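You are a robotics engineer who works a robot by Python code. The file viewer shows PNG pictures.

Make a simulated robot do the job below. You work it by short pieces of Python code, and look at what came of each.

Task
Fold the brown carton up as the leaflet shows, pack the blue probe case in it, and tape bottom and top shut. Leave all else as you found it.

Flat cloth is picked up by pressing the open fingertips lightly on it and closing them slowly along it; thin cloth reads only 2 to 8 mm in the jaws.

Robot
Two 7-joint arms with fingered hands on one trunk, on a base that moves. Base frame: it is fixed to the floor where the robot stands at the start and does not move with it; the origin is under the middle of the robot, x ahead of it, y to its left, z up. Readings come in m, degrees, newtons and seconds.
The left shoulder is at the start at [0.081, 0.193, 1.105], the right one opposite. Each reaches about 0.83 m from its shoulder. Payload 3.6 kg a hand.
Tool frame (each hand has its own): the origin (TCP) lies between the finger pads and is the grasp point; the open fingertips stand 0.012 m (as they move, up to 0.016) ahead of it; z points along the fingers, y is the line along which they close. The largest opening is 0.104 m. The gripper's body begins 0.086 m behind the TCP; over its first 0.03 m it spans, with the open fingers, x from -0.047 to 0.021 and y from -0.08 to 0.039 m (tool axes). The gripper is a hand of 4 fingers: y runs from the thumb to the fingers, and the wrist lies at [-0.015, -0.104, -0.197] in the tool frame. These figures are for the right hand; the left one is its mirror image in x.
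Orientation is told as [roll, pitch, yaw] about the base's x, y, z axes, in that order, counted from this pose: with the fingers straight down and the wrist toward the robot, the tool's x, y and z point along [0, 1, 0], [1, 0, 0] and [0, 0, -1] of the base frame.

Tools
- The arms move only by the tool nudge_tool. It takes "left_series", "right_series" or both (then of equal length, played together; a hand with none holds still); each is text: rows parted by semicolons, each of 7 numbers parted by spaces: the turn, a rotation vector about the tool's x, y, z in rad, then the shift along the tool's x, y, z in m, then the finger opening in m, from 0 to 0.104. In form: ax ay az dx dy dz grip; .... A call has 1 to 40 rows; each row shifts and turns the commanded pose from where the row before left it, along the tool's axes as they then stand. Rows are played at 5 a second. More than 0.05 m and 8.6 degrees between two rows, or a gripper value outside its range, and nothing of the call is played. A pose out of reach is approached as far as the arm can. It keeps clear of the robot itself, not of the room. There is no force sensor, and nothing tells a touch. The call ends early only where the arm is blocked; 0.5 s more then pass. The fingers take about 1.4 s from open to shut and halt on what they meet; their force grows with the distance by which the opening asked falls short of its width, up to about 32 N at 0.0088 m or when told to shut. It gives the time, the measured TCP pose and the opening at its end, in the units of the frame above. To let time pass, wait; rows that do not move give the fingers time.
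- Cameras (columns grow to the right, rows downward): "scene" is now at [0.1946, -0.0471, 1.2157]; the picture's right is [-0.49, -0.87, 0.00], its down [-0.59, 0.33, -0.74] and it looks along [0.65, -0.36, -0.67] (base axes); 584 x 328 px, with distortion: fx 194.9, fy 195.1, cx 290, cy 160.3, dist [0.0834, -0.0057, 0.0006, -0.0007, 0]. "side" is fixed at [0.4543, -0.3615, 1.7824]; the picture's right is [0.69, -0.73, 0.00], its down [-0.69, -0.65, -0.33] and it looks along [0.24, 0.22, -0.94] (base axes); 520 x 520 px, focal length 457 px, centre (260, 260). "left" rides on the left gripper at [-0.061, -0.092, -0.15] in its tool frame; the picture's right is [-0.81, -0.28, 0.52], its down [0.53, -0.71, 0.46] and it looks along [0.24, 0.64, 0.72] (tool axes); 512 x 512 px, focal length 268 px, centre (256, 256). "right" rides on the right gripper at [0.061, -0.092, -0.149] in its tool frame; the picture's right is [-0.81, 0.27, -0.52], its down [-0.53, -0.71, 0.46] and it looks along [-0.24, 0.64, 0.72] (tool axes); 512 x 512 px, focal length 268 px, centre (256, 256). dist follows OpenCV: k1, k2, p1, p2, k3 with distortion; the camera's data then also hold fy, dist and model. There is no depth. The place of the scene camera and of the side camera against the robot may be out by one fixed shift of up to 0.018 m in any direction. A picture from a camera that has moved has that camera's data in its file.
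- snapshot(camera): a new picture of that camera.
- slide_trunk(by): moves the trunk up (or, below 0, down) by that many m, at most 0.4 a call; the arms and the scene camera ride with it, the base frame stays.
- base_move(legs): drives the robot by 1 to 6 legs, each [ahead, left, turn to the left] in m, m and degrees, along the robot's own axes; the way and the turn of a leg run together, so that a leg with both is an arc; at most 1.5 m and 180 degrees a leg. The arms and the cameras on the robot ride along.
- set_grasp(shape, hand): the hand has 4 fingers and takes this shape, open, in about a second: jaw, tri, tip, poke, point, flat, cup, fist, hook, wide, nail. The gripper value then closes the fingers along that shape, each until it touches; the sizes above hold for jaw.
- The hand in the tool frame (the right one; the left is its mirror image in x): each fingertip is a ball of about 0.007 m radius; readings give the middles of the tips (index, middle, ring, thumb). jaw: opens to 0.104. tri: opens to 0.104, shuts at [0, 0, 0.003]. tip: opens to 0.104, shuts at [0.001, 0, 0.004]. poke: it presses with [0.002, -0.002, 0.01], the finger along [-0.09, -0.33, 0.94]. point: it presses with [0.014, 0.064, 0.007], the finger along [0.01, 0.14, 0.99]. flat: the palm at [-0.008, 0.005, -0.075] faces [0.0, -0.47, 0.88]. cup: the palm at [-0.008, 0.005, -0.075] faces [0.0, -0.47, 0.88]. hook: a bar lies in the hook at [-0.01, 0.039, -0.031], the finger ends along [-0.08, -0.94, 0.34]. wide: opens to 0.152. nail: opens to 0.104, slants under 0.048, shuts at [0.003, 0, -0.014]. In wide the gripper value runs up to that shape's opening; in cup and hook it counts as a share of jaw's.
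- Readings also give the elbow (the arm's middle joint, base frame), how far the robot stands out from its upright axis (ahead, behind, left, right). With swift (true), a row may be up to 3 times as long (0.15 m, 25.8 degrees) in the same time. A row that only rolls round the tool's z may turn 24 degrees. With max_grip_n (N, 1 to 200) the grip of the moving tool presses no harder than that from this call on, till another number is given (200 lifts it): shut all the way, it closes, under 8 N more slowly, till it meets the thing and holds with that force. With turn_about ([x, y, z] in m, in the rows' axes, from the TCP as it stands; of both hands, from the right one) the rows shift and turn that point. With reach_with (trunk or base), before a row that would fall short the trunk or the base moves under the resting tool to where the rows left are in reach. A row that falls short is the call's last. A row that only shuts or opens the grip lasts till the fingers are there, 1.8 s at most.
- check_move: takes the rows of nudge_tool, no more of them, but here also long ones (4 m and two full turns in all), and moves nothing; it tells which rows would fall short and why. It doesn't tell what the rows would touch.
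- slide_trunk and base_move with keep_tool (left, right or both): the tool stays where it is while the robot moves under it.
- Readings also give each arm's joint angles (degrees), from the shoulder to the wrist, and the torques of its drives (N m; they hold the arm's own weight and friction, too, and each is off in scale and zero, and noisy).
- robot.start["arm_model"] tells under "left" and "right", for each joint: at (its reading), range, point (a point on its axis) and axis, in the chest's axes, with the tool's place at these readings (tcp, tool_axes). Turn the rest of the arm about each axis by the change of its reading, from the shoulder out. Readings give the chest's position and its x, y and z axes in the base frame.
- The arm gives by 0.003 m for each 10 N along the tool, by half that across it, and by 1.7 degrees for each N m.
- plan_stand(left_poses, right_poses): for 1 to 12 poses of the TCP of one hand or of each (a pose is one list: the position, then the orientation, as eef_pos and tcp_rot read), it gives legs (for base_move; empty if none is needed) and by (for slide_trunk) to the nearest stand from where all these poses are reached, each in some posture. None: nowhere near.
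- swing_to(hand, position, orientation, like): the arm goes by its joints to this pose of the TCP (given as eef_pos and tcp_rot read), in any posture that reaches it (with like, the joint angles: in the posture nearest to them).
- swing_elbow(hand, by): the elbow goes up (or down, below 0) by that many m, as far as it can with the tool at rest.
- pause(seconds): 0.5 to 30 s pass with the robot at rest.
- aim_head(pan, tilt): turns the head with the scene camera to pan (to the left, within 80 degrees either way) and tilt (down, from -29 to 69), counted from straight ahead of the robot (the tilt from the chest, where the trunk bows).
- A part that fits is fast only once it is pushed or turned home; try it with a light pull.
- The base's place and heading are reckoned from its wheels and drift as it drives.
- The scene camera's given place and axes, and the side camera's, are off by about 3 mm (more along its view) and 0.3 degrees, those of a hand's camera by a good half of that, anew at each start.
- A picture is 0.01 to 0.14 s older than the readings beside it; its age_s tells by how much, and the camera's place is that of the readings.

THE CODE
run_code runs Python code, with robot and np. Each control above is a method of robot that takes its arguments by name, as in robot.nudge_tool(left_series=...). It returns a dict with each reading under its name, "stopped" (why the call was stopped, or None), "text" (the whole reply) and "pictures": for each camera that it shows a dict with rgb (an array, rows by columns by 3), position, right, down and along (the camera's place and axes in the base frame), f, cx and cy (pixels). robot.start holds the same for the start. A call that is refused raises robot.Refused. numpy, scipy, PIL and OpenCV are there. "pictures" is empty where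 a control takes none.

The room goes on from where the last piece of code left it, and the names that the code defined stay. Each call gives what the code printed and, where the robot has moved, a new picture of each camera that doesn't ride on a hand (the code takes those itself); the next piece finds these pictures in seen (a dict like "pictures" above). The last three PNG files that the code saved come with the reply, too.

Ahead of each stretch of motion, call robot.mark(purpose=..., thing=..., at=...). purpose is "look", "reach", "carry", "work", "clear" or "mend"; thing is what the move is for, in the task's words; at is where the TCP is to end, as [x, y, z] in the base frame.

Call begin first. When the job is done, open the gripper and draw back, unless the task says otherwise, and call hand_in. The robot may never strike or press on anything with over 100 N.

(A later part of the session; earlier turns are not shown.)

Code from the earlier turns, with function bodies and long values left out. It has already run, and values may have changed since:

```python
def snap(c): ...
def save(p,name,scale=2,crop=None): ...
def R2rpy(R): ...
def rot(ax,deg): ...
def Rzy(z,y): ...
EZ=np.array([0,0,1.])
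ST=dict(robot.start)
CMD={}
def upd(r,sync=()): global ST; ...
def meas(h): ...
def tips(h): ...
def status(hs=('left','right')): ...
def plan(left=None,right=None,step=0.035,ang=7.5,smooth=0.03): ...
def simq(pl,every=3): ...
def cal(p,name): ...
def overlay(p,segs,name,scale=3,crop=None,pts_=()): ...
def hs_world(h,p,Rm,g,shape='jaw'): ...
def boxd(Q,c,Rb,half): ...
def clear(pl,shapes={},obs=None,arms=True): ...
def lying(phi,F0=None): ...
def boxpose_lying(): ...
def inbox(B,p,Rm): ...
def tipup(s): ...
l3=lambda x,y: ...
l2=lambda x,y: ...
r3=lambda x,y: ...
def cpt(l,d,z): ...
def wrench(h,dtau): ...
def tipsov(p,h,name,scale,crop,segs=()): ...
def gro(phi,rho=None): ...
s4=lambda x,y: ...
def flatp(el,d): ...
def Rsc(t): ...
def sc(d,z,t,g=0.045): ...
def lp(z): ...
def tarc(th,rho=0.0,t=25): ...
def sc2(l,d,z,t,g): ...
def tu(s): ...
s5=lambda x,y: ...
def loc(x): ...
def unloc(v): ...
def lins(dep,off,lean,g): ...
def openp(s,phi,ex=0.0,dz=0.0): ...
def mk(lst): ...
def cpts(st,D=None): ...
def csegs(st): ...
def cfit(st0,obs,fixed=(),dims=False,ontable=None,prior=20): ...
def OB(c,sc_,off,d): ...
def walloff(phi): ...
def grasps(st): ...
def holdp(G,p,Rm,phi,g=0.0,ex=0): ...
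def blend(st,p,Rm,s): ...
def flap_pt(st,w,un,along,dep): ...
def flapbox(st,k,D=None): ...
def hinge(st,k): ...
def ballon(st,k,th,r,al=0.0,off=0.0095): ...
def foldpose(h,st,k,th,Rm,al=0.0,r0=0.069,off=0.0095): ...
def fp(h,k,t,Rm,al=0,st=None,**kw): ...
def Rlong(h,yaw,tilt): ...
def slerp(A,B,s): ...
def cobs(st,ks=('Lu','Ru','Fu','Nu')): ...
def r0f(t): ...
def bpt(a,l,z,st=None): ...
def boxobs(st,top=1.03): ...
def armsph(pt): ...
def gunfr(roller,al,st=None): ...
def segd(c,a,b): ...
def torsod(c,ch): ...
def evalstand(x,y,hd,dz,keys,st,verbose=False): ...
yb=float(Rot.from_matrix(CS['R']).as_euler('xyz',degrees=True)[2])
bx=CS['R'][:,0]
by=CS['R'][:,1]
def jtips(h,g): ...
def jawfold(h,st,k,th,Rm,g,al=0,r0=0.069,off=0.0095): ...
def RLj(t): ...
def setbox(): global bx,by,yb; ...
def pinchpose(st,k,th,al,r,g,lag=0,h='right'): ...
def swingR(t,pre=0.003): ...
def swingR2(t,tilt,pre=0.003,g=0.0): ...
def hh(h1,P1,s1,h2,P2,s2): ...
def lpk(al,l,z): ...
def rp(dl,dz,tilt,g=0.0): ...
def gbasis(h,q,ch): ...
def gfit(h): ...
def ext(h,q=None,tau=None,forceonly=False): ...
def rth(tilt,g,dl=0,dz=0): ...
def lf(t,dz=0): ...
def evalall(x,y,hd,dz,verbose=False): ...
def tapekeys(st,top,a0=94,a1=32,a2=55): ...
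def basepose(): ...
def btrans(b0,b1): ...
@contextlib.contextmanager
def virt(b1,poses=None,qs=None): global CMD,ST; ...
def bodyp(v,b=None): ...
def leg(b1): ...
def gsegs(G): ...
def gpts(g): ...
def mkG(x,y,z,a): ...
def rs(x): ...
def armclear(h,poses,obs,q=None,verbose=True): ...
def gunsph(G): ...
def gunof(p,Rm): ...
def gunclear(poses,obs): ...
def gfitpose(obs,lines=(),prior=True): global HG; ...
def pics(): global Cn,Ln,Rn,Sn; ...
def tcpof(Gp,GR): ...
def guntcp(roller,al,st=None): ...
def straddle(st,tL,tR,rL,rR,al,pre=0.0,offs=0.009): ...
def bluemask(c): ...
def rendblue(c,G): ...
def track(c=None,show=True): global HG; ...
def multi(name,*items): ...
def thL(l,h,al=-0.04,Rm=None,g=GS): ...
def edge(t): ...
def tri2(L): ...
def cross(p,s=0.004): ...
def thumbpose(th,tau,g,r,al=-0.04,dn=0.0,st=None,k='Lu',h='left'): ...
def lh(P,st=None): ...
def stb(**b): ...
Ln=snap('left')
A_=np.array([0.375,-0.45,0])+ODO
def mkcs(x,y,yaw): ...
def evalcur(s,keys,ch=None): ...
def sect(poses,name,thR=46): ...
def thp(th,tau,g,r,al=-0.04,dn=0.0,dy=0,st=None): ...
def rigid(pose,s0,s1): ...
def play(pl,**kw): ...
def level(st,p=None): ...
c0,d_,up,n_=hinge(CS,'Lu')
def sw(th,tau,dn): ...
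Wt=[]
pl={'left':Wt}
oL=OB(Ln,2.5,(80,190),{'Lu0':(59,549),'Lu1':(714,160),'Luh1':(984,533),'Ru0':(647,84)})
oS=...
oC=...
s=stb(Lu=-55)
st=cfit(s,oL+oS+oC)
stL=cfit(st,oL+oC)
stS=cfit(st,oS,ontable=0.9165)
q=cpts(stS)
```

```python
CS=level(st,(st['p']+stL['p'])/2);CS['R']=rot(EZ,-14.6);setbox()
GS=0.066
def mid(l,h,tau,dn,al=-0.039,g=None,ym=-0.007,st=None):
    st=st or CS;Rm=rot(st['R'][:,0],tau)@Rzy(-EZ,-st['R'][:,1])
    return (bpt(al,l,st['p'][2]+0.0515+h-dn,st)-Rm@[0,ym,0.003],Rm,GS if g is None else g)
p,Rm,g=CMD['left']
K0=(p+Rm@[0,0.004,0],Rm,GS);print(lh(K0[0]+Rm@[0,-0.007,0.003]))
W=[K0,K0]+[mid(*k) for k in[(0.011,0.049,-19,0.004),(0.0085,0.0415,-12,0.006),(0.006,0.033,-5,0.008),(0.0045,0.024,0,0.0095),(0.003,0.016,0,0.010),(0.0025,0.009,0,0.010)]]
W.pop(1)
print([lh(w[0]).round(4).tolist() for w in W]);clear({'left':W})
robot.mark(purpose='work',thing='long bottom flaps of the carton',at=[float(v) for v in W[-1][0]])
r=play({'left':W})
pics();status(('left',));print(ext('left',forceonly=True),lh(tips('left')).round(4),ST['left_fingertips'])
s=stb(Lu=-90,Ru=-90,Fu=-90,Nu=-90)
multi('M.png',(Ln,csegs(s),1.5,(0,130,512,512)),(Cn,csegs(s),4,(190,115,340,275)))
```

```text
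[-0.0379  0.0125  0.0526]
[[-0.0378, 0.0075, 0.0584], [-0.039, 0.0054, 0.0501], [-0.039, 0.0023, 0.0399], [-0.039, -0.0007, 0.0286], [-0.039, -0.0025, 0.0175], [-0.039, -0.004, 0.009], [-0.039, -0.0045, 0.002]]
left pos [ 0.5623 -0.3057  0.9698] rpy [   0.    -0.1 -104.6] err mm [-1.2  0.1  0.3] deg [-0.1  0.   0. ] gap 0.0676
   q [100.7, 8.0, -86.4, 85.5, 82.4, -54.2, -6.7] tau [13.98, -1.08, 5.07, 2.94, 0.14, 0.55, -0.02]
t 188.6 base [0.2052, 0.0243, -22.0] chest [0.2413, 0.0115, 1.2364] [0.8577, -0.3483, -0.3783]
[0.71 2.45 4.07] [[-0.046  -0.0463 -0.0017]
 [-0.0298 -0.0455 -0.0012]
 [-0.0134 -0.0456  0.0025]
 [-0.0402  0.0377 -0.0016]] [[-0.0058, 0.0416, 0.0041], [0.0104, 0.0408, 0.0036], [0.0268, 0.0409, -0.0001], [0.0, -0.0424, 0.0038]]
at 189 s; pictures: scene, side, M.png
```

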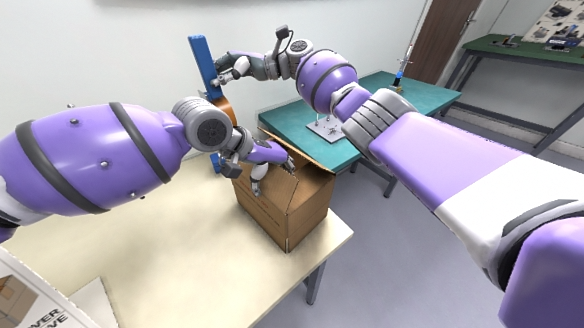

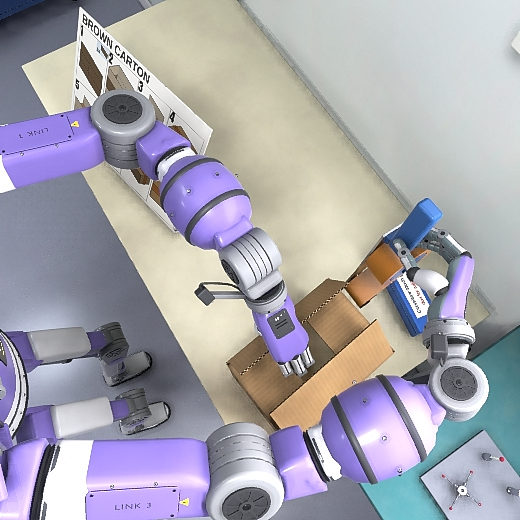

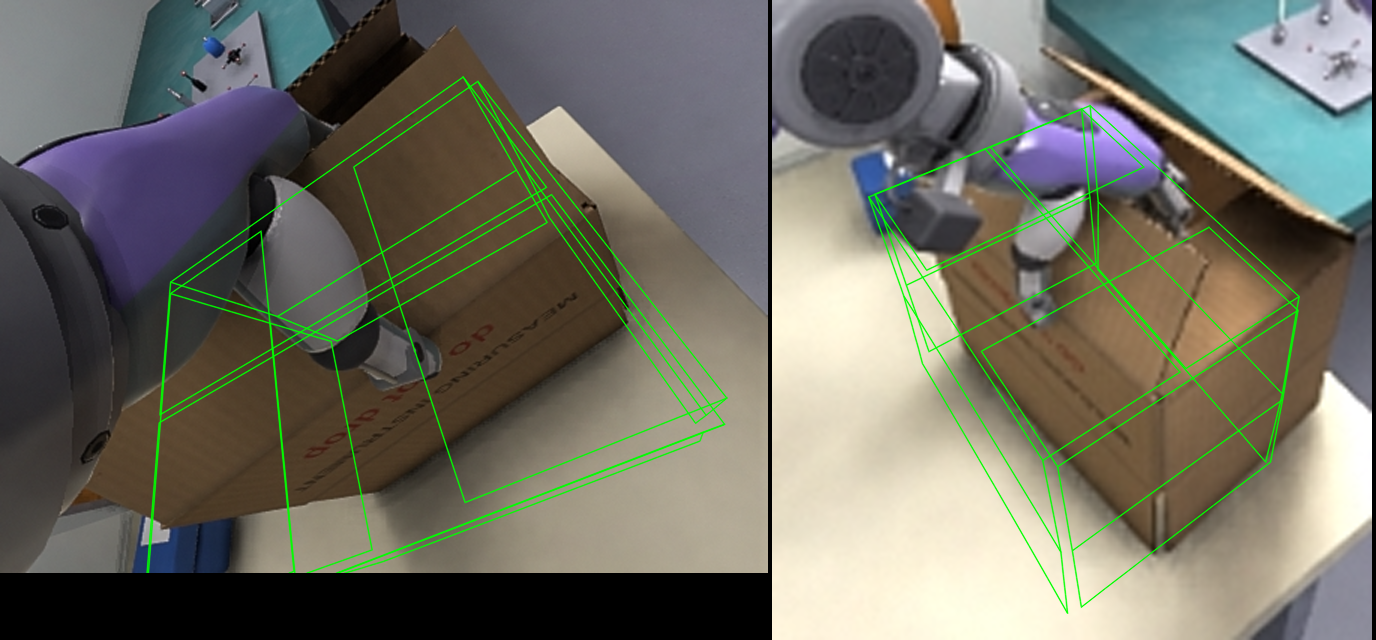

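```python
save(Ln,'L.png',2,(20,110,460,500));save(Sn,'S.png',5,(215,265,410,440));save(Cn,'C.png',6,(215,115,350,265))
```

```text
at 189 s; pictures: L.png, S.png, C.png
```

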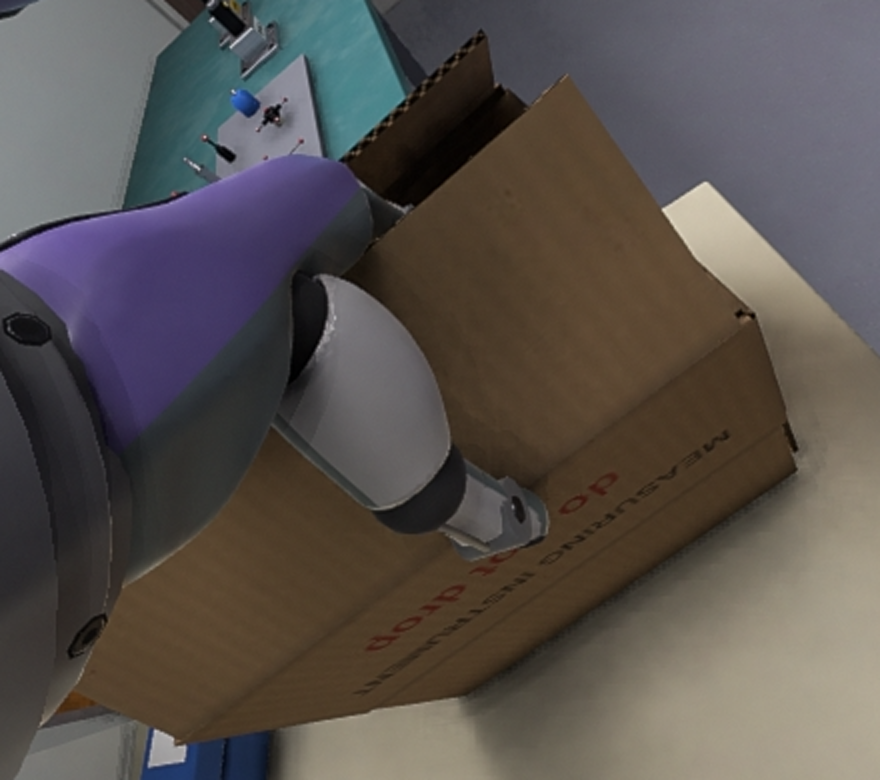

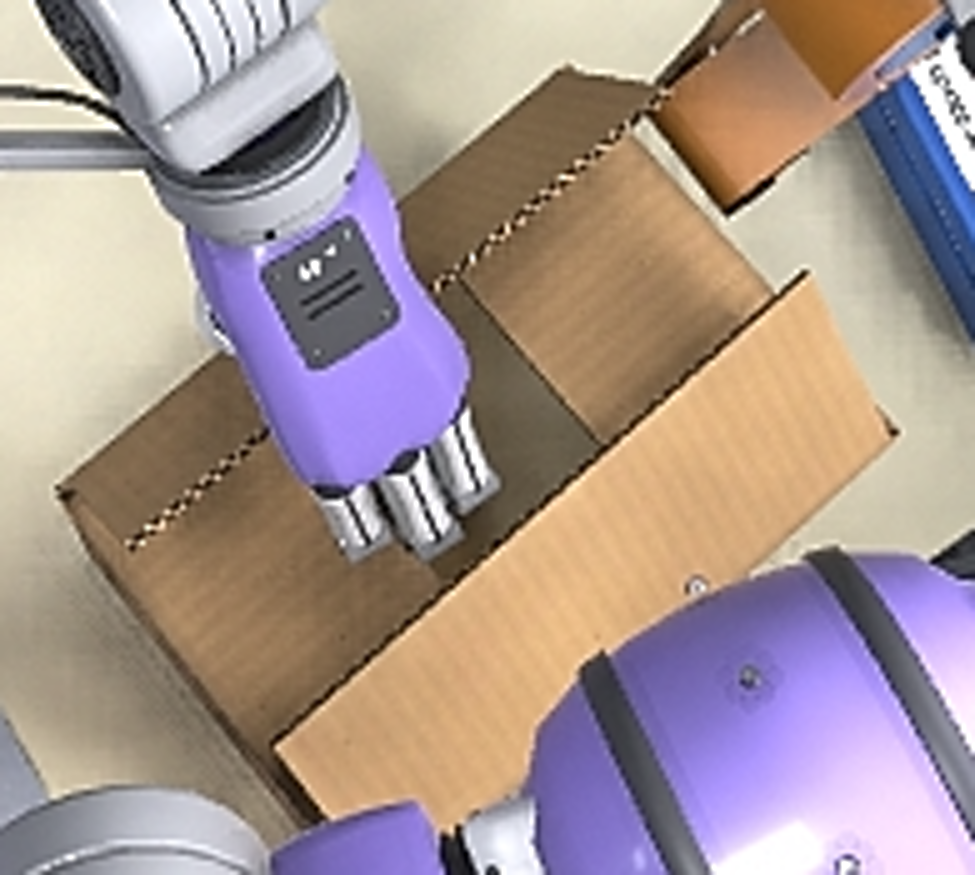

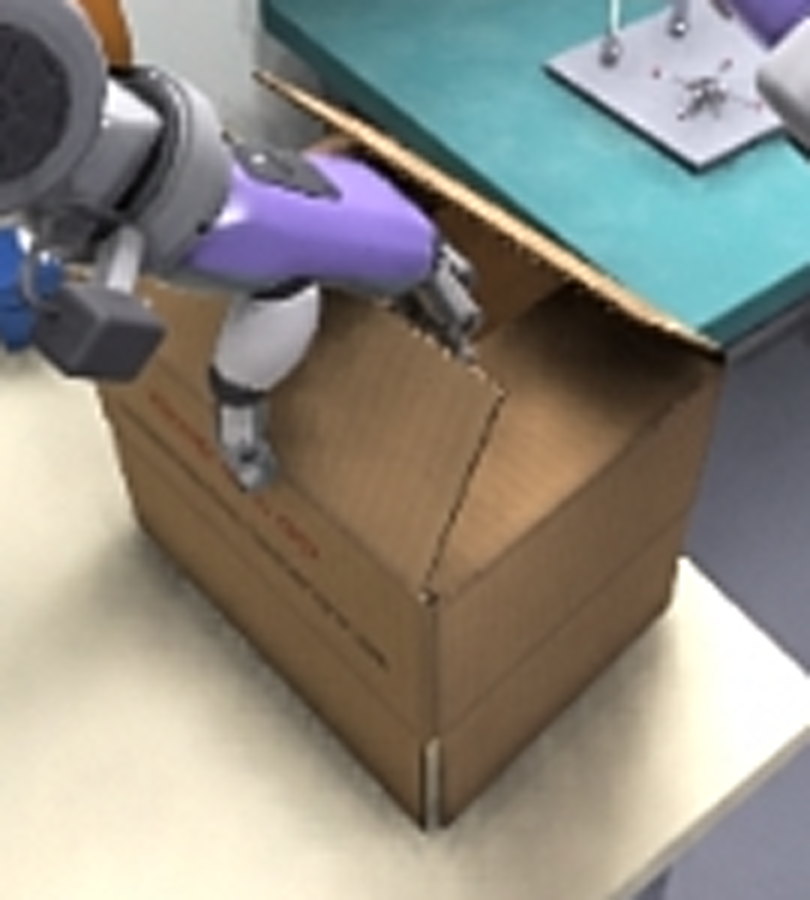

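```python
oL=OB(Ln,2,(20,110),{'Lu1':(567,75),'Luh1':(743,321),'Ru0':(481,31),'Luh0':(180,741),'Ld1':(796,469),'Ld0':(466,695)})
oS=OB(Sn,5,(215,265),{'Lu0':(668,88),'Lu1':(126,546),'Luh0':(565,68),'Luh1':(60,488),'Ru0':(274,746),'Ru1':(808,273),'Ruh1':(895,436)})
oC=OB(Cn,6,(215,115),{'Lu1':(499,394),'Luh1':(424,594),'Ru1':(256,72),'Ruh0':(723,352),'Ld1':(422,826),'Nd0':(441,828),'Nd1':(668,612),'Ld0':(140,530)})
s=mkcs(0.59,-0.37,-8);s['b']=dict(s['b'],Lu=-27);st=cfit(s,oL+oS+oC,ontable=0.916);stL=cfit(st,oL,ontable=0.9165)
CS=level(st,(st['p']+2*stL['p'])/3);setbox();print(yb,lh(tips('left')).round(4))
q=cpts(st);print({k:round(float((q[k]-A_)@n_),3) for k in('Rd0','Rd1')}, 'table n',n_)
G=track();print([((G['p']+z*G['R'][:,2]-st['p'])@st['R']).round(4) for z in(-0.028,0.03)])
```

```text
p [ 0.5931 -0.359   0.9167] loc [ 0.0035 -0.0992  0.9167] rpy [ 0.3  0.4 -6.9] phi 89.4 {'Ru': -46.4, 'Rd': -4.2, 'Fu': -86.7, 'Fd': -0.2, 'Lu': -25.1, 'Ld': -2.3, 'Nu': -88.7, 'Nd': -0.9}
res px [('Lu1', 5.7), ('Luh1', 8.9), ('Ru0', 3.0), ('Luh0', 7.4), ('Ld1', 3.0), ('Luh1', 1.8), ('Ld1', 2.4), ('Ld0', 2.5)] rms 3.16 lowest 0.7797
p [ 0.5929 -0.3636  0.9153] loc [ 0.0037 -0.1038  0.9153] rpy [ 0.2  0.3 -6.4] phi 89.3 {'Ru': -46.1, 'Rd': -4.2, 'Fu': -86.7, 'Fd': -0.2, 'Lu': -25.9, 'Ld': -0.2, 'Nu': -88.7, 'Nd': -0.9}
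res px [] rms 0.79 lowest 0.7785
-6.949380902465399 [[-0.0485  0.0118 -0.0017]
 [-0.0324  0.0104 -0.0012]
 [-0.0161  0.0082  0.0025]
 [-0.0316  0.0943 -0.0016]]
{'Rd0': 0.04, 'Rd1': 0.068} table n [ 0.2392  0.971  -0.    ]
in hand [-0.2 17.  12. ] tcp [ 0.2051  0.0309 -0.001 ] res 15.6 | roller al 0.1501 l 0.0385 z 0.9457 alpha 94.7 axis yaw -5.0 roll -0.9
[array([0.1477, 0.0077, 0.0305]), array([0.1527, 0.0655, 0.0293])]
at 189 s; pictures: none, as the robot has not moved
```

```python
r0=0.077
pP,RP,_=thp(25.5,25.5,0,r0,al=-0.036,dy=-7.5)
p0_,R0_,g0_=CMD['left']
pl=plan(left=[(p0_+0.004*by+0.012*EZ,R0_,0.064),(pP+0.002*by,RP,0.026)],step=0.02,ang=7,smooth=0.008)
for p,Rm,g in pl['left']:
    c,rr=hs_world('left',p,Rm,g);dL=boxd(c,*flapbox(CS,'Lu'))-rr;dR=boxd(c,*flapbox(CS,'Ru'))-rr;print(lh(p).round(3),round(g,3),'%.4f'%dL.min(),dL.argmin(),'%.4f'%dR.min())
clear(pl);simq(pl,4)
CT=mkcs(0.603,-0.303,-13.5)
pl['left'].append((pP,RP,0.0))
Wd=rigid((pP,RP,0.0),CS,CT)
robot.mark(purpose='mend',thing='carton, pinched at its left long flap to bring it back',at=[float(v) for v in Wd[0]])
r=play(pl,max_grip_n=22)
Ln=snap('left');status(('left',));print(ST['left_fingertips'])
overlay(Ln,csegs(CS),'L.png',1.5,(0,130,512,512))
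```

```text
[-0.036  0.056  0.018] 0.061 0.0046 15 0.0226
[-0.036  0.055  0.032] 0.052 0.0070 15 0.0199
[-0.037  0.054  0.045] 0.044 0.0087 15 0.0205
[-0.037  0.053  0.059] 0.035 0.0100 15 0.0240
[-0.037  0.052  0.072] 0.026 0.0109 15 0.0292
  clear ('l', 'r') 0.026 row 4 sphere (21, 30)
left 0 [ 0.564 -0.302  0.986] e 0.000 m 30 [101.   7. -84.  85.  83. -59.  -6.] el [0.62 0.08 1.17] wr [ 0.6  -0.21  1.19]
left 4 [ 0.562 -0.306  1.04 ] e 0.000 m 12 [115. -11. -87.  62.  93. -82.  -9.] el [ 0.58 -0.01  1.25] wr [ 0.58 -0.3   1.26]
left pos [ 0.5609 -0.3088  1.0409] rpy [   0.3   25.5 -104.5] err mm [-1.1 -0.9  1.2] deg [-0.1 -0.3 -0.2] gap 0.0198
   q [115.9, -11.4, -88.0, 61.8, 94.1, -81.4, -9.3] tau [15.46, 0.94, 4.78, 1.84, 0.15, 0.23, 0.09]
t 190.3 base [0.2052, 0.0243, -22.0] chest [0.2418, 0.0114, 1.2356] [0.857, -0.348, -0.38]
[[-0.006, 0.0195, 0.0037], [0.0104, 0.0171, 0.0041], [0.0276, 0.0138, 0.0012], [0.0009, -0.0141, 0.0024]]
at 190 s; pictures: scene, side, L.png
```

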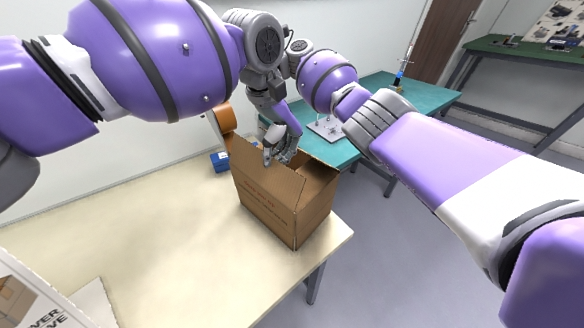

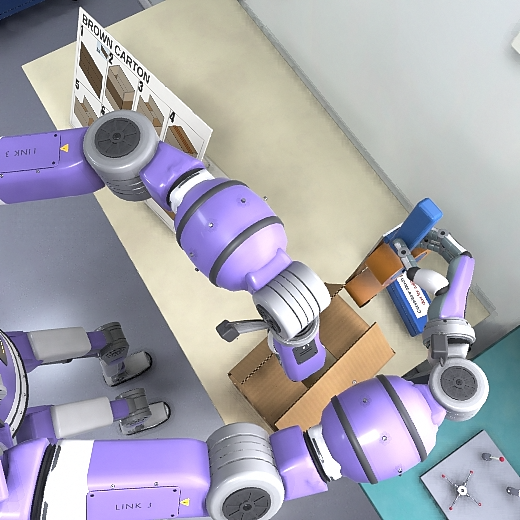

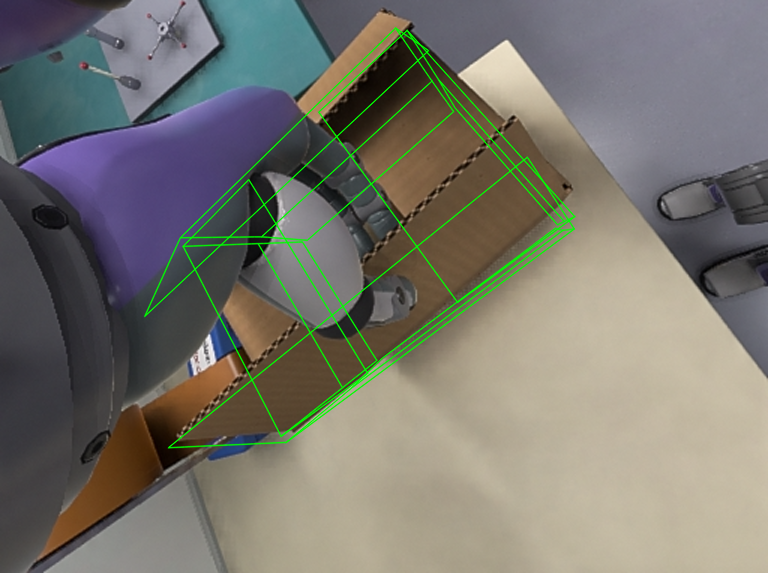

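```python
r=robot.snapshot(camera='left');upd(r);print(r['text'][:600]);pics()
save(Ln,'L.png',2,(60,110,460,460));save(Sn,'S.png',5,(215,265,410,440));save(Cn,'C.png',6,(215,115,350,265))
```

```text
taken
at 191 s; pictures: L.png, S.png, C.png
```

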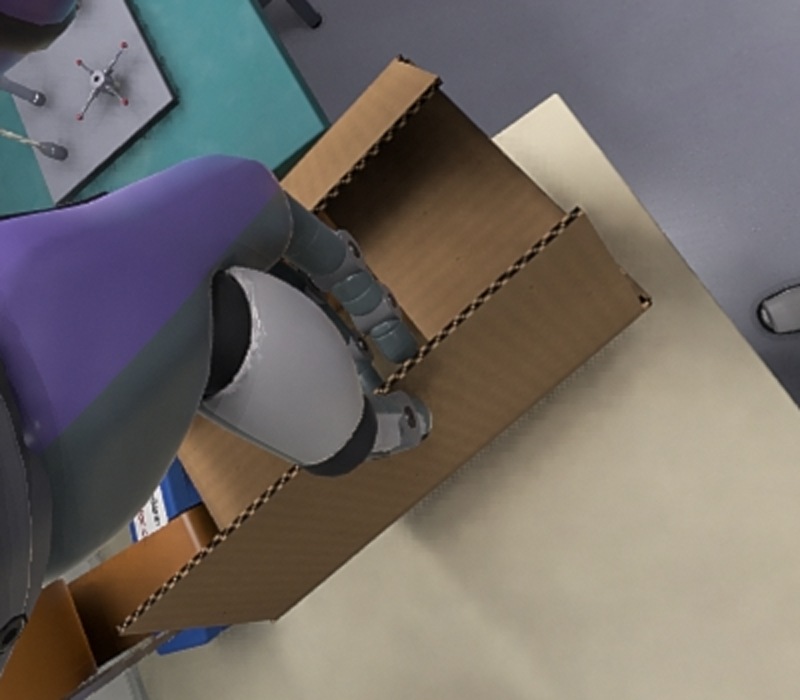

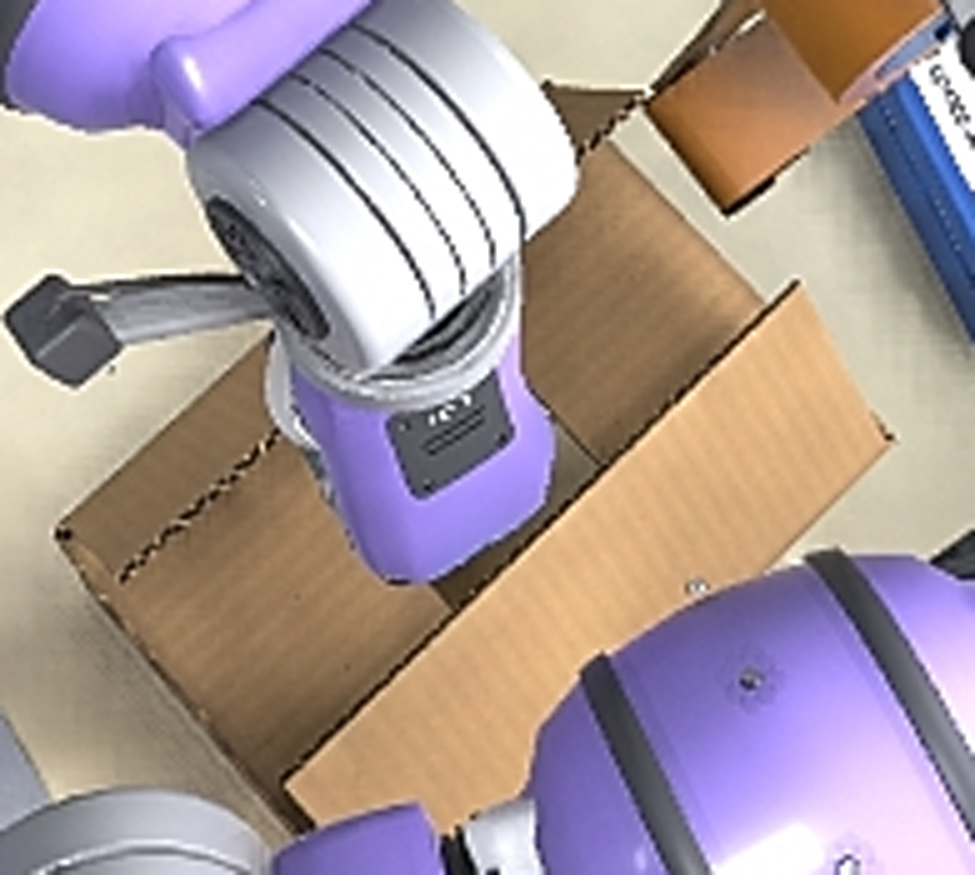

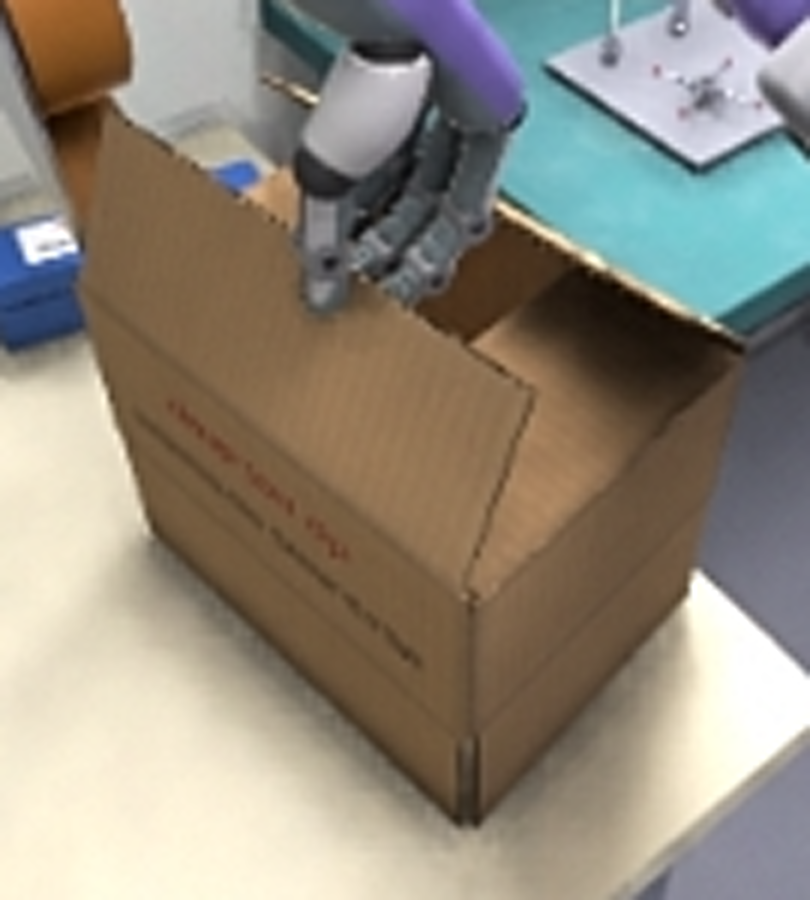

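```python
oL=OB(Ln,2,(60,110),{'Lu0':(121,635),'Lu1':(585,214),'Luh1':(645,309),'Ru0':(436,76),'Luh0':(276,620),'Ruh0':(397,58)})
oS=OB(Sn,5,(215,265),{'Lu0':(645,92),'Lu1':(118,580),'Luh0':(546,84),'Luh1':(60,529),'Ru0':(282,785),'Ru1':(799,282),'Ruh1':(890,441)})
oC=OB(Cn,6,(215,115),{'Lu1':(530,388),'Lu0':(106,106),'Luh1':(464,594),'Ru1':(262,77),'Ruh0':(745,345),'Ld1':(460,823),'Nd0':(478,825),'Nd1':(688,592),'Ld0':(152,533)})
s=mkcs(0.59,-0.37,-4);st=cfit(s,oL+oS+oC,ontable=0.916);stL=cfit(st,oL,ontable=0.9165)
CS=level(st,(st['p']+2*stL['p'])/3);setbox();p,Rm=meas('left');print(yb,lh(p+Rm@[0,-0.007,0.003]).round(4))
CT=mkcs(0.600,-0.303,-13.5)
Wd=rigid(CMD['left'],CS,CT);p0_,R0_,_=CMD['left']
pl=plan(left=[(p0_+0.006*EZ+0.002*by,rot(bx,1.5)@R0_,0.0),(Wd[0]+0.006*EZ,rot(CT['R'][:,0],1.5)@Wd[1],0.0)],step=0.012,ang=3,smooth=0.004)
pl['left']=[(p0_+0.005*EZ,rot(bx,1)@R0_,0.0)]+pl['left']+[(Wd[0]+0.001*EZ,Wd[1],0.0),(Wd[0]-0.002*EZ,Wd[1],0.0)]
G=gunof(*meas('right'))
for p,Rm,g in pl['left']:
    Q=rot(EZ,R2rpy(Rm)[2]-R2rpy(R0_)[2]);s=dict(CS);s['R']=Q@CS['R'];s['p']=p+Q@(CS['p']-p0_);print(p.round(3),[((G['p']+z*G['R'][:,2]-s['p'])@s['R']).round(3)[0] for z in(-0.028,0.03)])
clear(pl)
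```

```text
p [ 0.5868 -0.3644  0.9166] loc [-0.0022 -0.1052  0.9166] rpy [-0.   0.2 -4.1] phi 88.8 {'Ru': -46.3, 'Rd': -4.2, 'Fu': -86.7, 'Fd': -0.2, 'Lu': -23.0, 'Ld': 0.8, 'Nu': -88.7, 'Nd': -0.5}
res px [('Lu0', 4.7), ('Lu1', 2.9), ('Luh1', 3.7), ('Ru0', 5.6), ('Luh0', 3.2), ('Ruh0', 2.6), ('Lu1', 1.6), ('Luh1', 2.0), ('Ru0', 1.9), ('Lu1', 2.0)] rms 2.28 lowest 0.7803
p [ 0.5861 -0.3671  0.9156] loc [-0.0026 -0.1079  0.9156] rpy [-0.1  0.3 -4.1] phi 89.2 {'Ru': -44.8, 'Rd': -4.2, 'Fu': -86.7, 'Fd': -0.2, 'Lu': -22.8, 'Ld': 0.8, 'Nu': -88.7, 'Nd': -0.5}
res px [] rms 0.97 lowest 0.779
-4.127411484935151 [-0.0281  0.0629  0.0737]
[ 0.562 -0.308  1.045] [np.float64(0.155), np.float64(0.162)]
[ 0.564 -0.301  1.046] [np.float64(0.154), np.float64(0.161)]
[ 0.567 -0.291  1.046] [np.float64(0.153), np.float64(0.158)]
[ 0.571 -0.281  1.046] [np.float64(0.152), np.float64(0.156)]
[ 0.575 -0.271  1.046] [np.float64(0.151), np.float64(0.154)]
[ 0.578 -0.261  1.046] [np.float64(0.151), np.float64(0.153)]
[ 0.582 -0.251  1.046] [np.float64(0.152), np.float64(0.152)]
[ 0.585 -0.241  1.046] [np.float64(0.153), np.float64(0.151)]
[ 0.585 -0.241  1.041] [np.float64(0.153), np.float64(0.151)]
[ 0.585 -0.241  1.038] [np.float64(0.153), np.float64(0.151)]
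  clear ('l', 'r') 0.030 row 0 sphere (21, 30)
at 191 s; pictures: none, as the robot has not moved
```

```python
robot.mark(purpose='mend',thing='carton, carried back from the table edge',at=[float(v) for v in Wd[0]])
r=play(pl)
pics();status(('left',));print(ext('left',forceonly=True),ST['left_fingertips'])
s=dict(CT);s['b']=dict(CS['b'])
overlay(Ln,csegs(s),'L.png',2,(60,110,460,460));overlay(Sn,csegs(s),'S.png',4,(200,220,420,430))
```

```text
left pos [ 0.584  -0.2403  1.0393] rpy [   0.1   25.6 -113.9] err mm [-1.5  1.2  1.6] deg [ 0.1 -0.1 -0.1] gap 0.0038
   q [114.3, 2.0, -87.0, 78.0, 94.6, -82.5, -15.7] tau [14.38, -0.38, 5.36, 1.42, 0.54, -0.04, 0.11]
t 193.3 base [0.2052, 0.0243, -22.0] chest [0.2412, 0.0108, 1.2374] [0.8586, -0.3486, -0.3759]
[ 1.73 -0.5   2.35] [[-0.0054, 0.011, 0.0014], [0.0106, 0.0051, 0.0051], [0.0276, 0.0054, 0.0003], [-0.0022, -0.0036, 0.0009]]
at 193 s; pictures: scene, side, L.png, S.png
```

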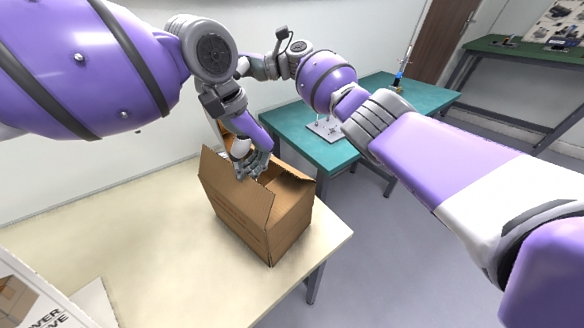

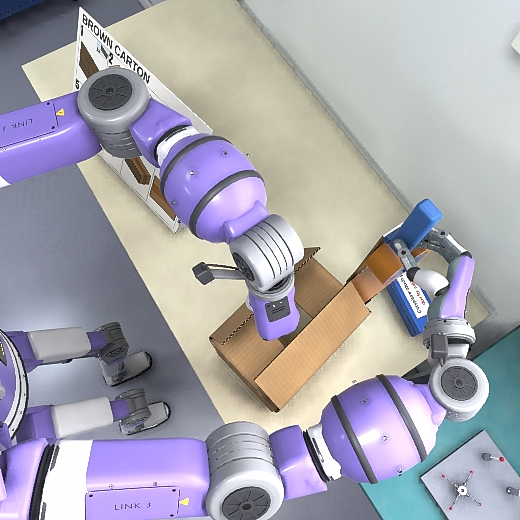

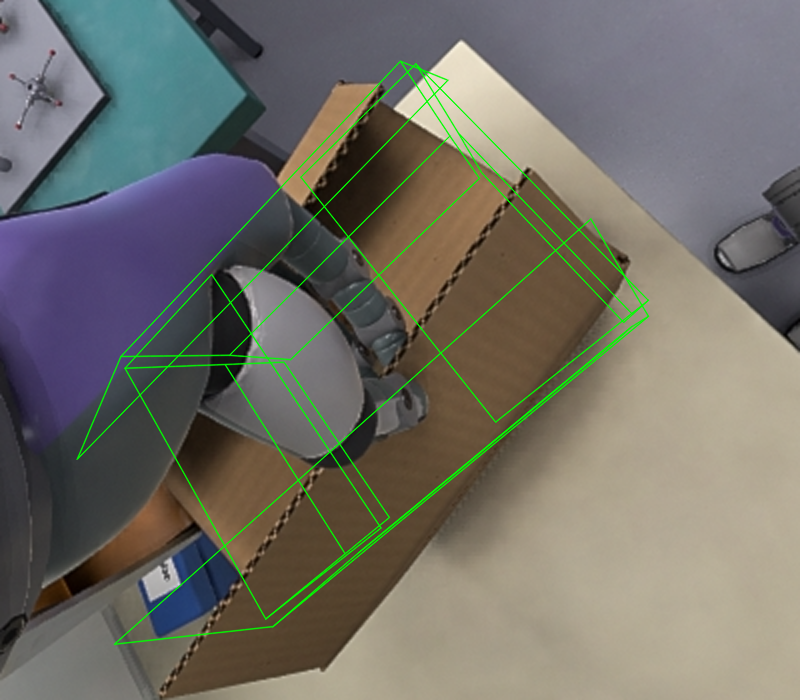

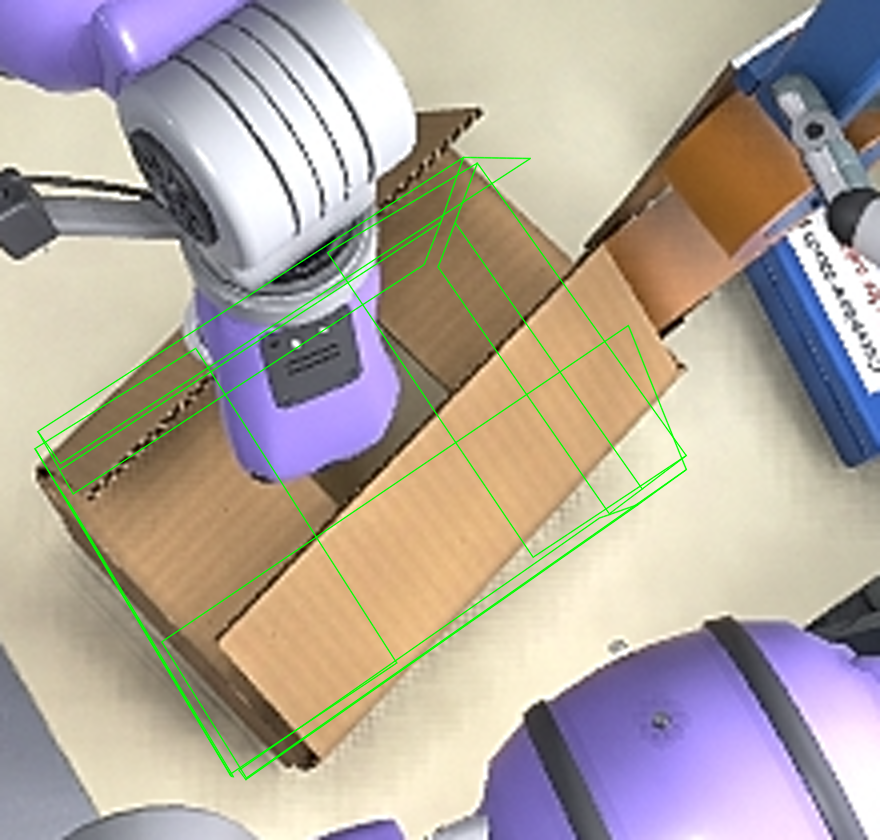

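```python
oL=OB(Ln,2,(60,110),{'Lu0':(163,697),'Lu1':(534,172),'Luh1':(624,268),'Ru0':(376,85),'Luh0':(324,668),'Ruh0':(336,84)})
oS=OB(Sn,4,(200,220),{'Lu0':(478,108),'Lu1':(86,496),'Luh1':(40,465),'Ru0':(218,638),'Ru1':(604,244),'Ruh1':(683,371),'Ruh0':(318,762)})
s=mkcs(0.6,-0.30,-2);st=cfit(s,oL+oS);stL=cfit(st,oL,ontable=0.9165)
G=track();print([((G['p']+z*G['R'][:,2]-st['p'])@st['R']).round(4) for z in(-0.028,0.03)],lh(tips('left'),st).round(4))
multi('M.png',(Rn,[],3,(200,380,480,512)),(Ln,[],4,(100,310,200,450)))
save(Cn,'C.png',6,(185,115,335,275))
```

```text
p [ 0.6081 -0.2966  0.92  ] loc [ 0.0119 -0.0355  0.92  ] rpy [-0.5  2.4 -1.7] phi 89.9 {'Ru': -46.1, 'Rd': -4.2, 'Fu': -86.7, 'Fd': -0.2, 'Lu': -26.5, 'Ld': 0.8, 'Nu': -88.7, 'Nd': -0.5}
res px [('Lu0', 4.7), ('Lu1', 2.8), ('Luh1', 6.0), ('Ru0', 1.7), ('Luh0', 2.2), ('Ruh0', 1.7), ('Lu0', 1.6), ('Ruh0', 1.6)] rms 2.58 lowest 0.7785
p [ 0.6088 -0.299   0.9169] loc [ 0.0128 -0.0379  0.9169] rpy [-0.4  2.2 -1.5] phi 89.6 {'Ru': -45.6, 'Rd': -4.2, 'Fu': -86.7, 'Fd': -0.2, 'Lu': -26.5, 'Ld': 0.8, 'Nu': -88.7, 'Nd': -0.5}
res px [('Lu1', 2.3), ('Luh1', 2.1), ('Luh0', 2.8)] rms 1.81 lowest 0.7759
in hand [-1.2 17.6 10.9] tcp [ 0.2053  0.0313 -0.0004] res 15.0 | roller al 0.1626 l 0.0373 z 0.9446 alpha 93.4 axis yaw -8.6 roll -0.2
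[array([ 0.1378, -0.0677,  0.0299]), array([ 0.149 , -0.0108,  0.0307])] [[-0.0389  0.048   0.0607]
 [-0.0215  0.0483  0.0607]
 [-0.0068  0.0397  0.0654]
 [-0.0314  0.0587  0.0679]]
at 193 s; pictures: M.png, C.png
```

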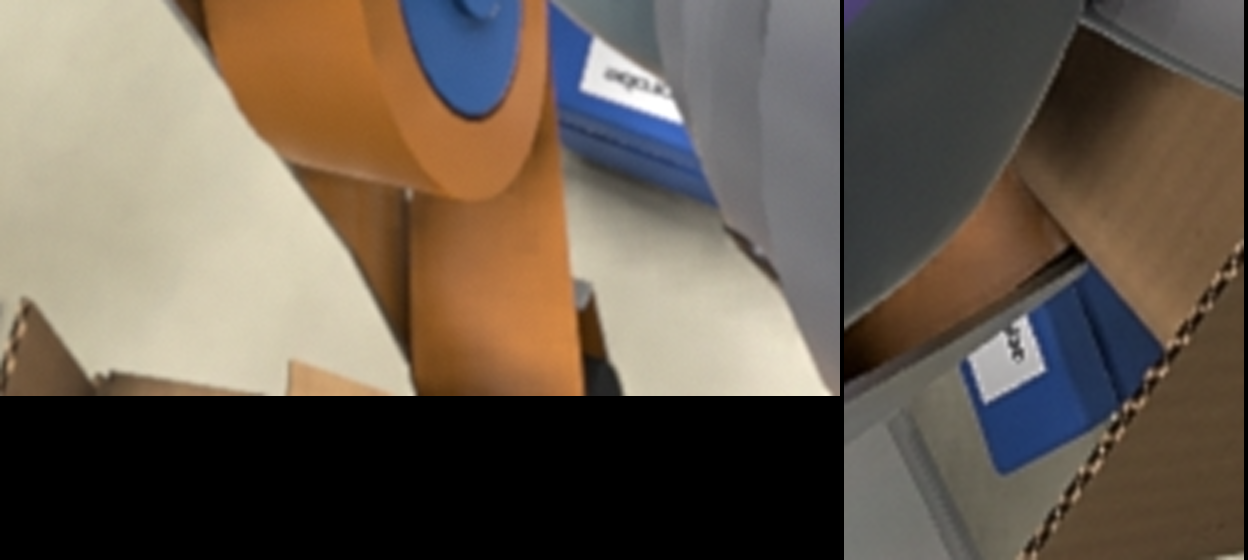

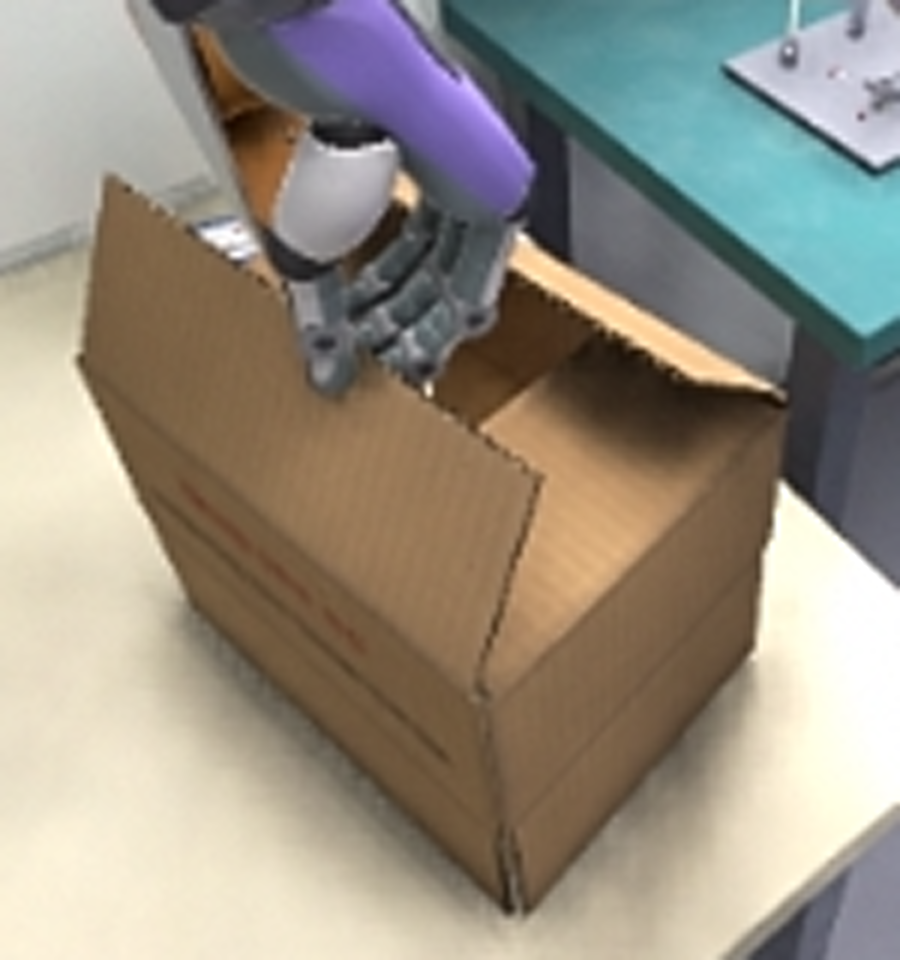

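```python
CS=level(st,(st['p']+stL['p'])/2);setbox()
CT=mkcs(0.598,-0.303,-13.5);p0_,R0_,_=CMD['left']
Wd=rigid(CMD['left'],CS,CT);print(p0_,Wd[0],R2rpy(Wd[1]))
pl=plan(left=[(p0_-0.005*bx+0.002*EZ,rot(EZ,-2)@R0_,0.0),(Wd[0]+0.002*EZ,Wd[1],0.0)],step=0.008,ang=3,smooth=0.003)
pl['left']+=[(Wd[0]-0.002*EZ,Wd[1],0.0),(Wd[0]-0.005*EZ,Wd[1],0.0)]
clear(pl);simq(pl,10)
robot.mark(purpose='mend',thing='carton, turned square to the gun',at=[float(v) for v in Wd[0]])
r=play(pl)
pics();status(('left',));print(ext('left',forceonly=True),ST['left_fingertips'])
s=dict(CT);s['b']=dict(CS['b'])
overlay(Ln,csegs(s),'L.png',2,(60,110,460,490));overlay(Sn,csegs(s),'S.png',4,(200,220,420,430))
```

```text
[ 0.5855 -0.2415  1.0377] [ 0.5871 -0.2432  1.0377] [   0.       25.5    -125.6529]
left 0 [ 0.581 -0.242  1.04 ] e 0.000 m 25 [114.   2. -87.  79.  95. -83. -18.] el [0.61 0.05 1.24] wr [ 0.6  -0.24  1.26]
left 5 [ 0.587 -0.243  1.033] e 0.000 m 24 [113.   1. -87.  76.  96. -83. -29.] el [0.61 0.04 1.24] wr [ 0.6  -0.24  1.26]
left pos [ 0.5842 -0.2437  1.0336] rpy [  -0.1   25.3 -125.8] err mm [-2.9 -0.5  0.9] deg [-0.1  0.2 -0.1] gap 0.0042
   q [112.8, 1.1, -85.9, 76.3, 95.4, -83.9, -28.5] tau [13.82, -0.75, 3.68, 1.79, 0.17, -0.14, -0.08]
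t 194.9 base [0.2052, 0.0243, -22.0] chest [0.2409, 0.011, 1.2374] [0.8587, -0.3487, -0.3757]
[ 0.38 -0.6   6.41] [[-0.0054, 0.011, 0.0014], [0.012, 0.0038, 0.0036], [0.0276, 0.0054, 0.0003], [-0.0012, -0.0041, 0.0017]]
at 195 s; pictures: scene, side, L.png, S.png
```

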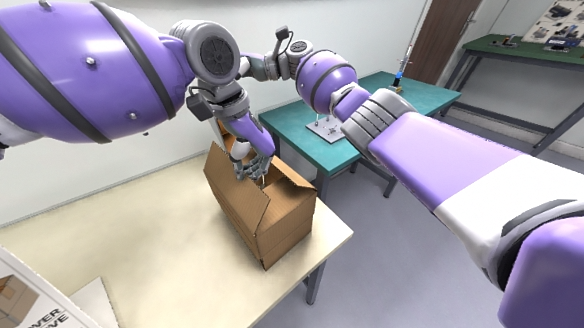

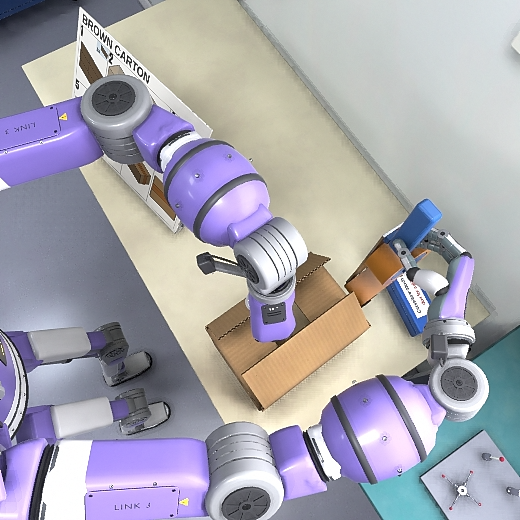

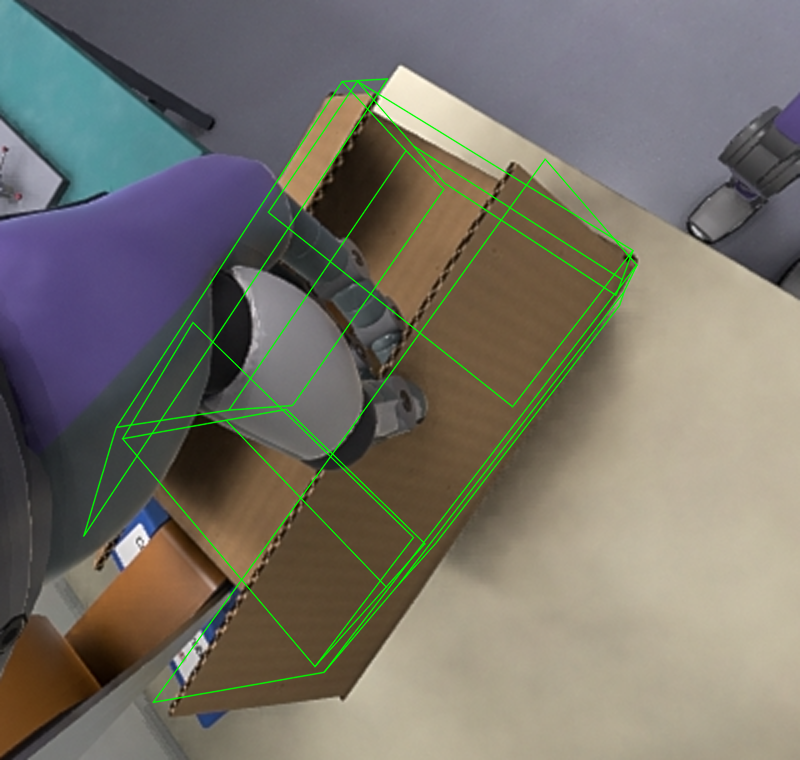

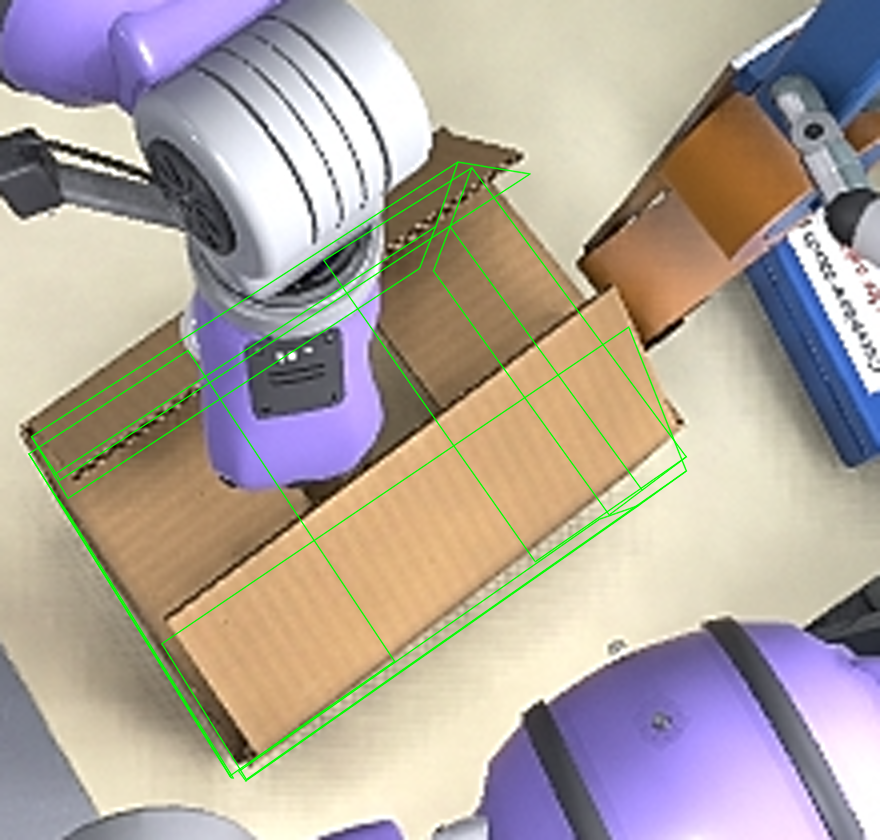

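```python
oL=OB(Ln,2,(60,110),{'Lu0':(172,716),'Lu1':(517,165),'Luh1':(632,268),'Ru0':(369,94),'Luh0':(343,698),'Ruh0':(327,98)})
oS=OB(Sn,4,(200,220),{'Lu0':(521,154),'Lu1':(70,478),'Luh1':(26,426),'Luh0':(440,130),'Ru0':(165,622),'Ru1':(617,287),'Ruh1':(682,425),'Ruh0':(253,762)})
st=cfit(CT,oL+oS);stL=cfit(st,oL,ontable=0.9165)
CS=level(st,(st['p']+2*stL['p'])/3);setbox();print(yb,lh(tips('left')).round(4))
s=dict(CS);s['p']=CS['p']-0.003*by
pO=thp(26.5,26.5,0.028,0.0765,al=-0.034,dy=-7.5,st=s);pP,RP,_=thp(26.5,26.5,0,0.0765,al=-0.034,dy=-7.5,st=s)
p0_,R0_,_=CMD['left'];print(lh(p0_).round(4),lh(pP).round(4))
pl=plan(left=[(pP,RP,0.028)],ang=6)
pl['left']=[(p0_+0.002*EZ,R0_,0.02)]+[(p,Rm,0.028) for p,Rm,g in pl['left']]
robot.mark(purpose='mend',thing='left long bottom flap, gripped anew',at=[float(v) for v in pP])
r=play({'left':[(p0_+0.002*EZ,R0_,0.0),(p0_+0.002*EZ,R0_,0.028)]+pl['left'][1:]})
pics();status(('left',));print(ST['left_fingertips'])
s['b']=dict(CS['b'],Lu=-26)
overlay(Ln,csegs(s),'L.png',2,(40,110,460,490));overlay(Sn,csegs(s),'S.png',4,(200,220,420,430))
```

```text
p [ 0.6038 -0.2958  0.9192] loc [ 0.0076 -0.0352  0.9192] rpy [ -0.8   1.4 -10.3] phi 89.7 {'Ru': -45.9, 'Rd': -4.2, 'Fu': -86.7, 'Fd': -0.2, 'Lu': -32.8, 'Ld': 0.8, 'Nu': -88.7, 'Nd': -0.5}
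res px [('Lu0', 3.4), ('Lu1', 2.9), ('Luh1', 4.8), ('Ru0', 3.4), ('Luh0', 2.3), ('Ruh0', 2.5), ('Lu1', 1.7), ('Ru0', 1.9), ('Ruh0', 2.4)] rms 2.44 lowest 0.779
p [ 0.605  -0.298   0.9167] loc [ 0.0089 -0.0372  0.9167] rpy [ -0.8   1.3 -10.2] phi 89.7 {'Ru': -45.0, 'Rd': -4.2, 'Fu': -86.7, 'Fd': -0.2, 'Lu': -33.0, 'Ld': 0.8, 'Nu': -88.7, 'Nd': -0.5}
res px [('Luh0', 1.9)] rms 1.2 lowest 0.7768
-10.346592967490079 [[-0.0386  0.0429  0.0601]
 [-0.0197  0.0421  0.0612]
 [-0.0068  0.0329  0.0635]
 [-0.0289  0.0535  0.0663]]
[-0.027   0.05    0.0652] [-0.0353  0.0461  0.0711]
left pos [ 0.5765 -0.2456  1.0399] rpy [   0.1   26.3 -108. ] err mm [-1.7 -0.   1.3] deg [-0.2 -0.  -0.2] gap 0.0285
   q [115.0, 1.2, -87.9, 78.5, 93.9, -82.1, -8.5] tau [15.11, 0.34, 5.68, 0.82, 0.13, 0.12, 0.1]
t 197.5 base [0.2052, 0.0243, -22.0] chest [0.2413, 0.0109, 1.2373] [0.8585, -0.3486, -0.3761]
[[-0.0061, 0.0208, 0.0033], [0.0111, 0.0208, 0.0044], [0.0267, 0.021, 0.0004], [-0.0003, -0.0218, 0.0025]]
at 197 s; pictures: scene, side, L.png, S.png
```

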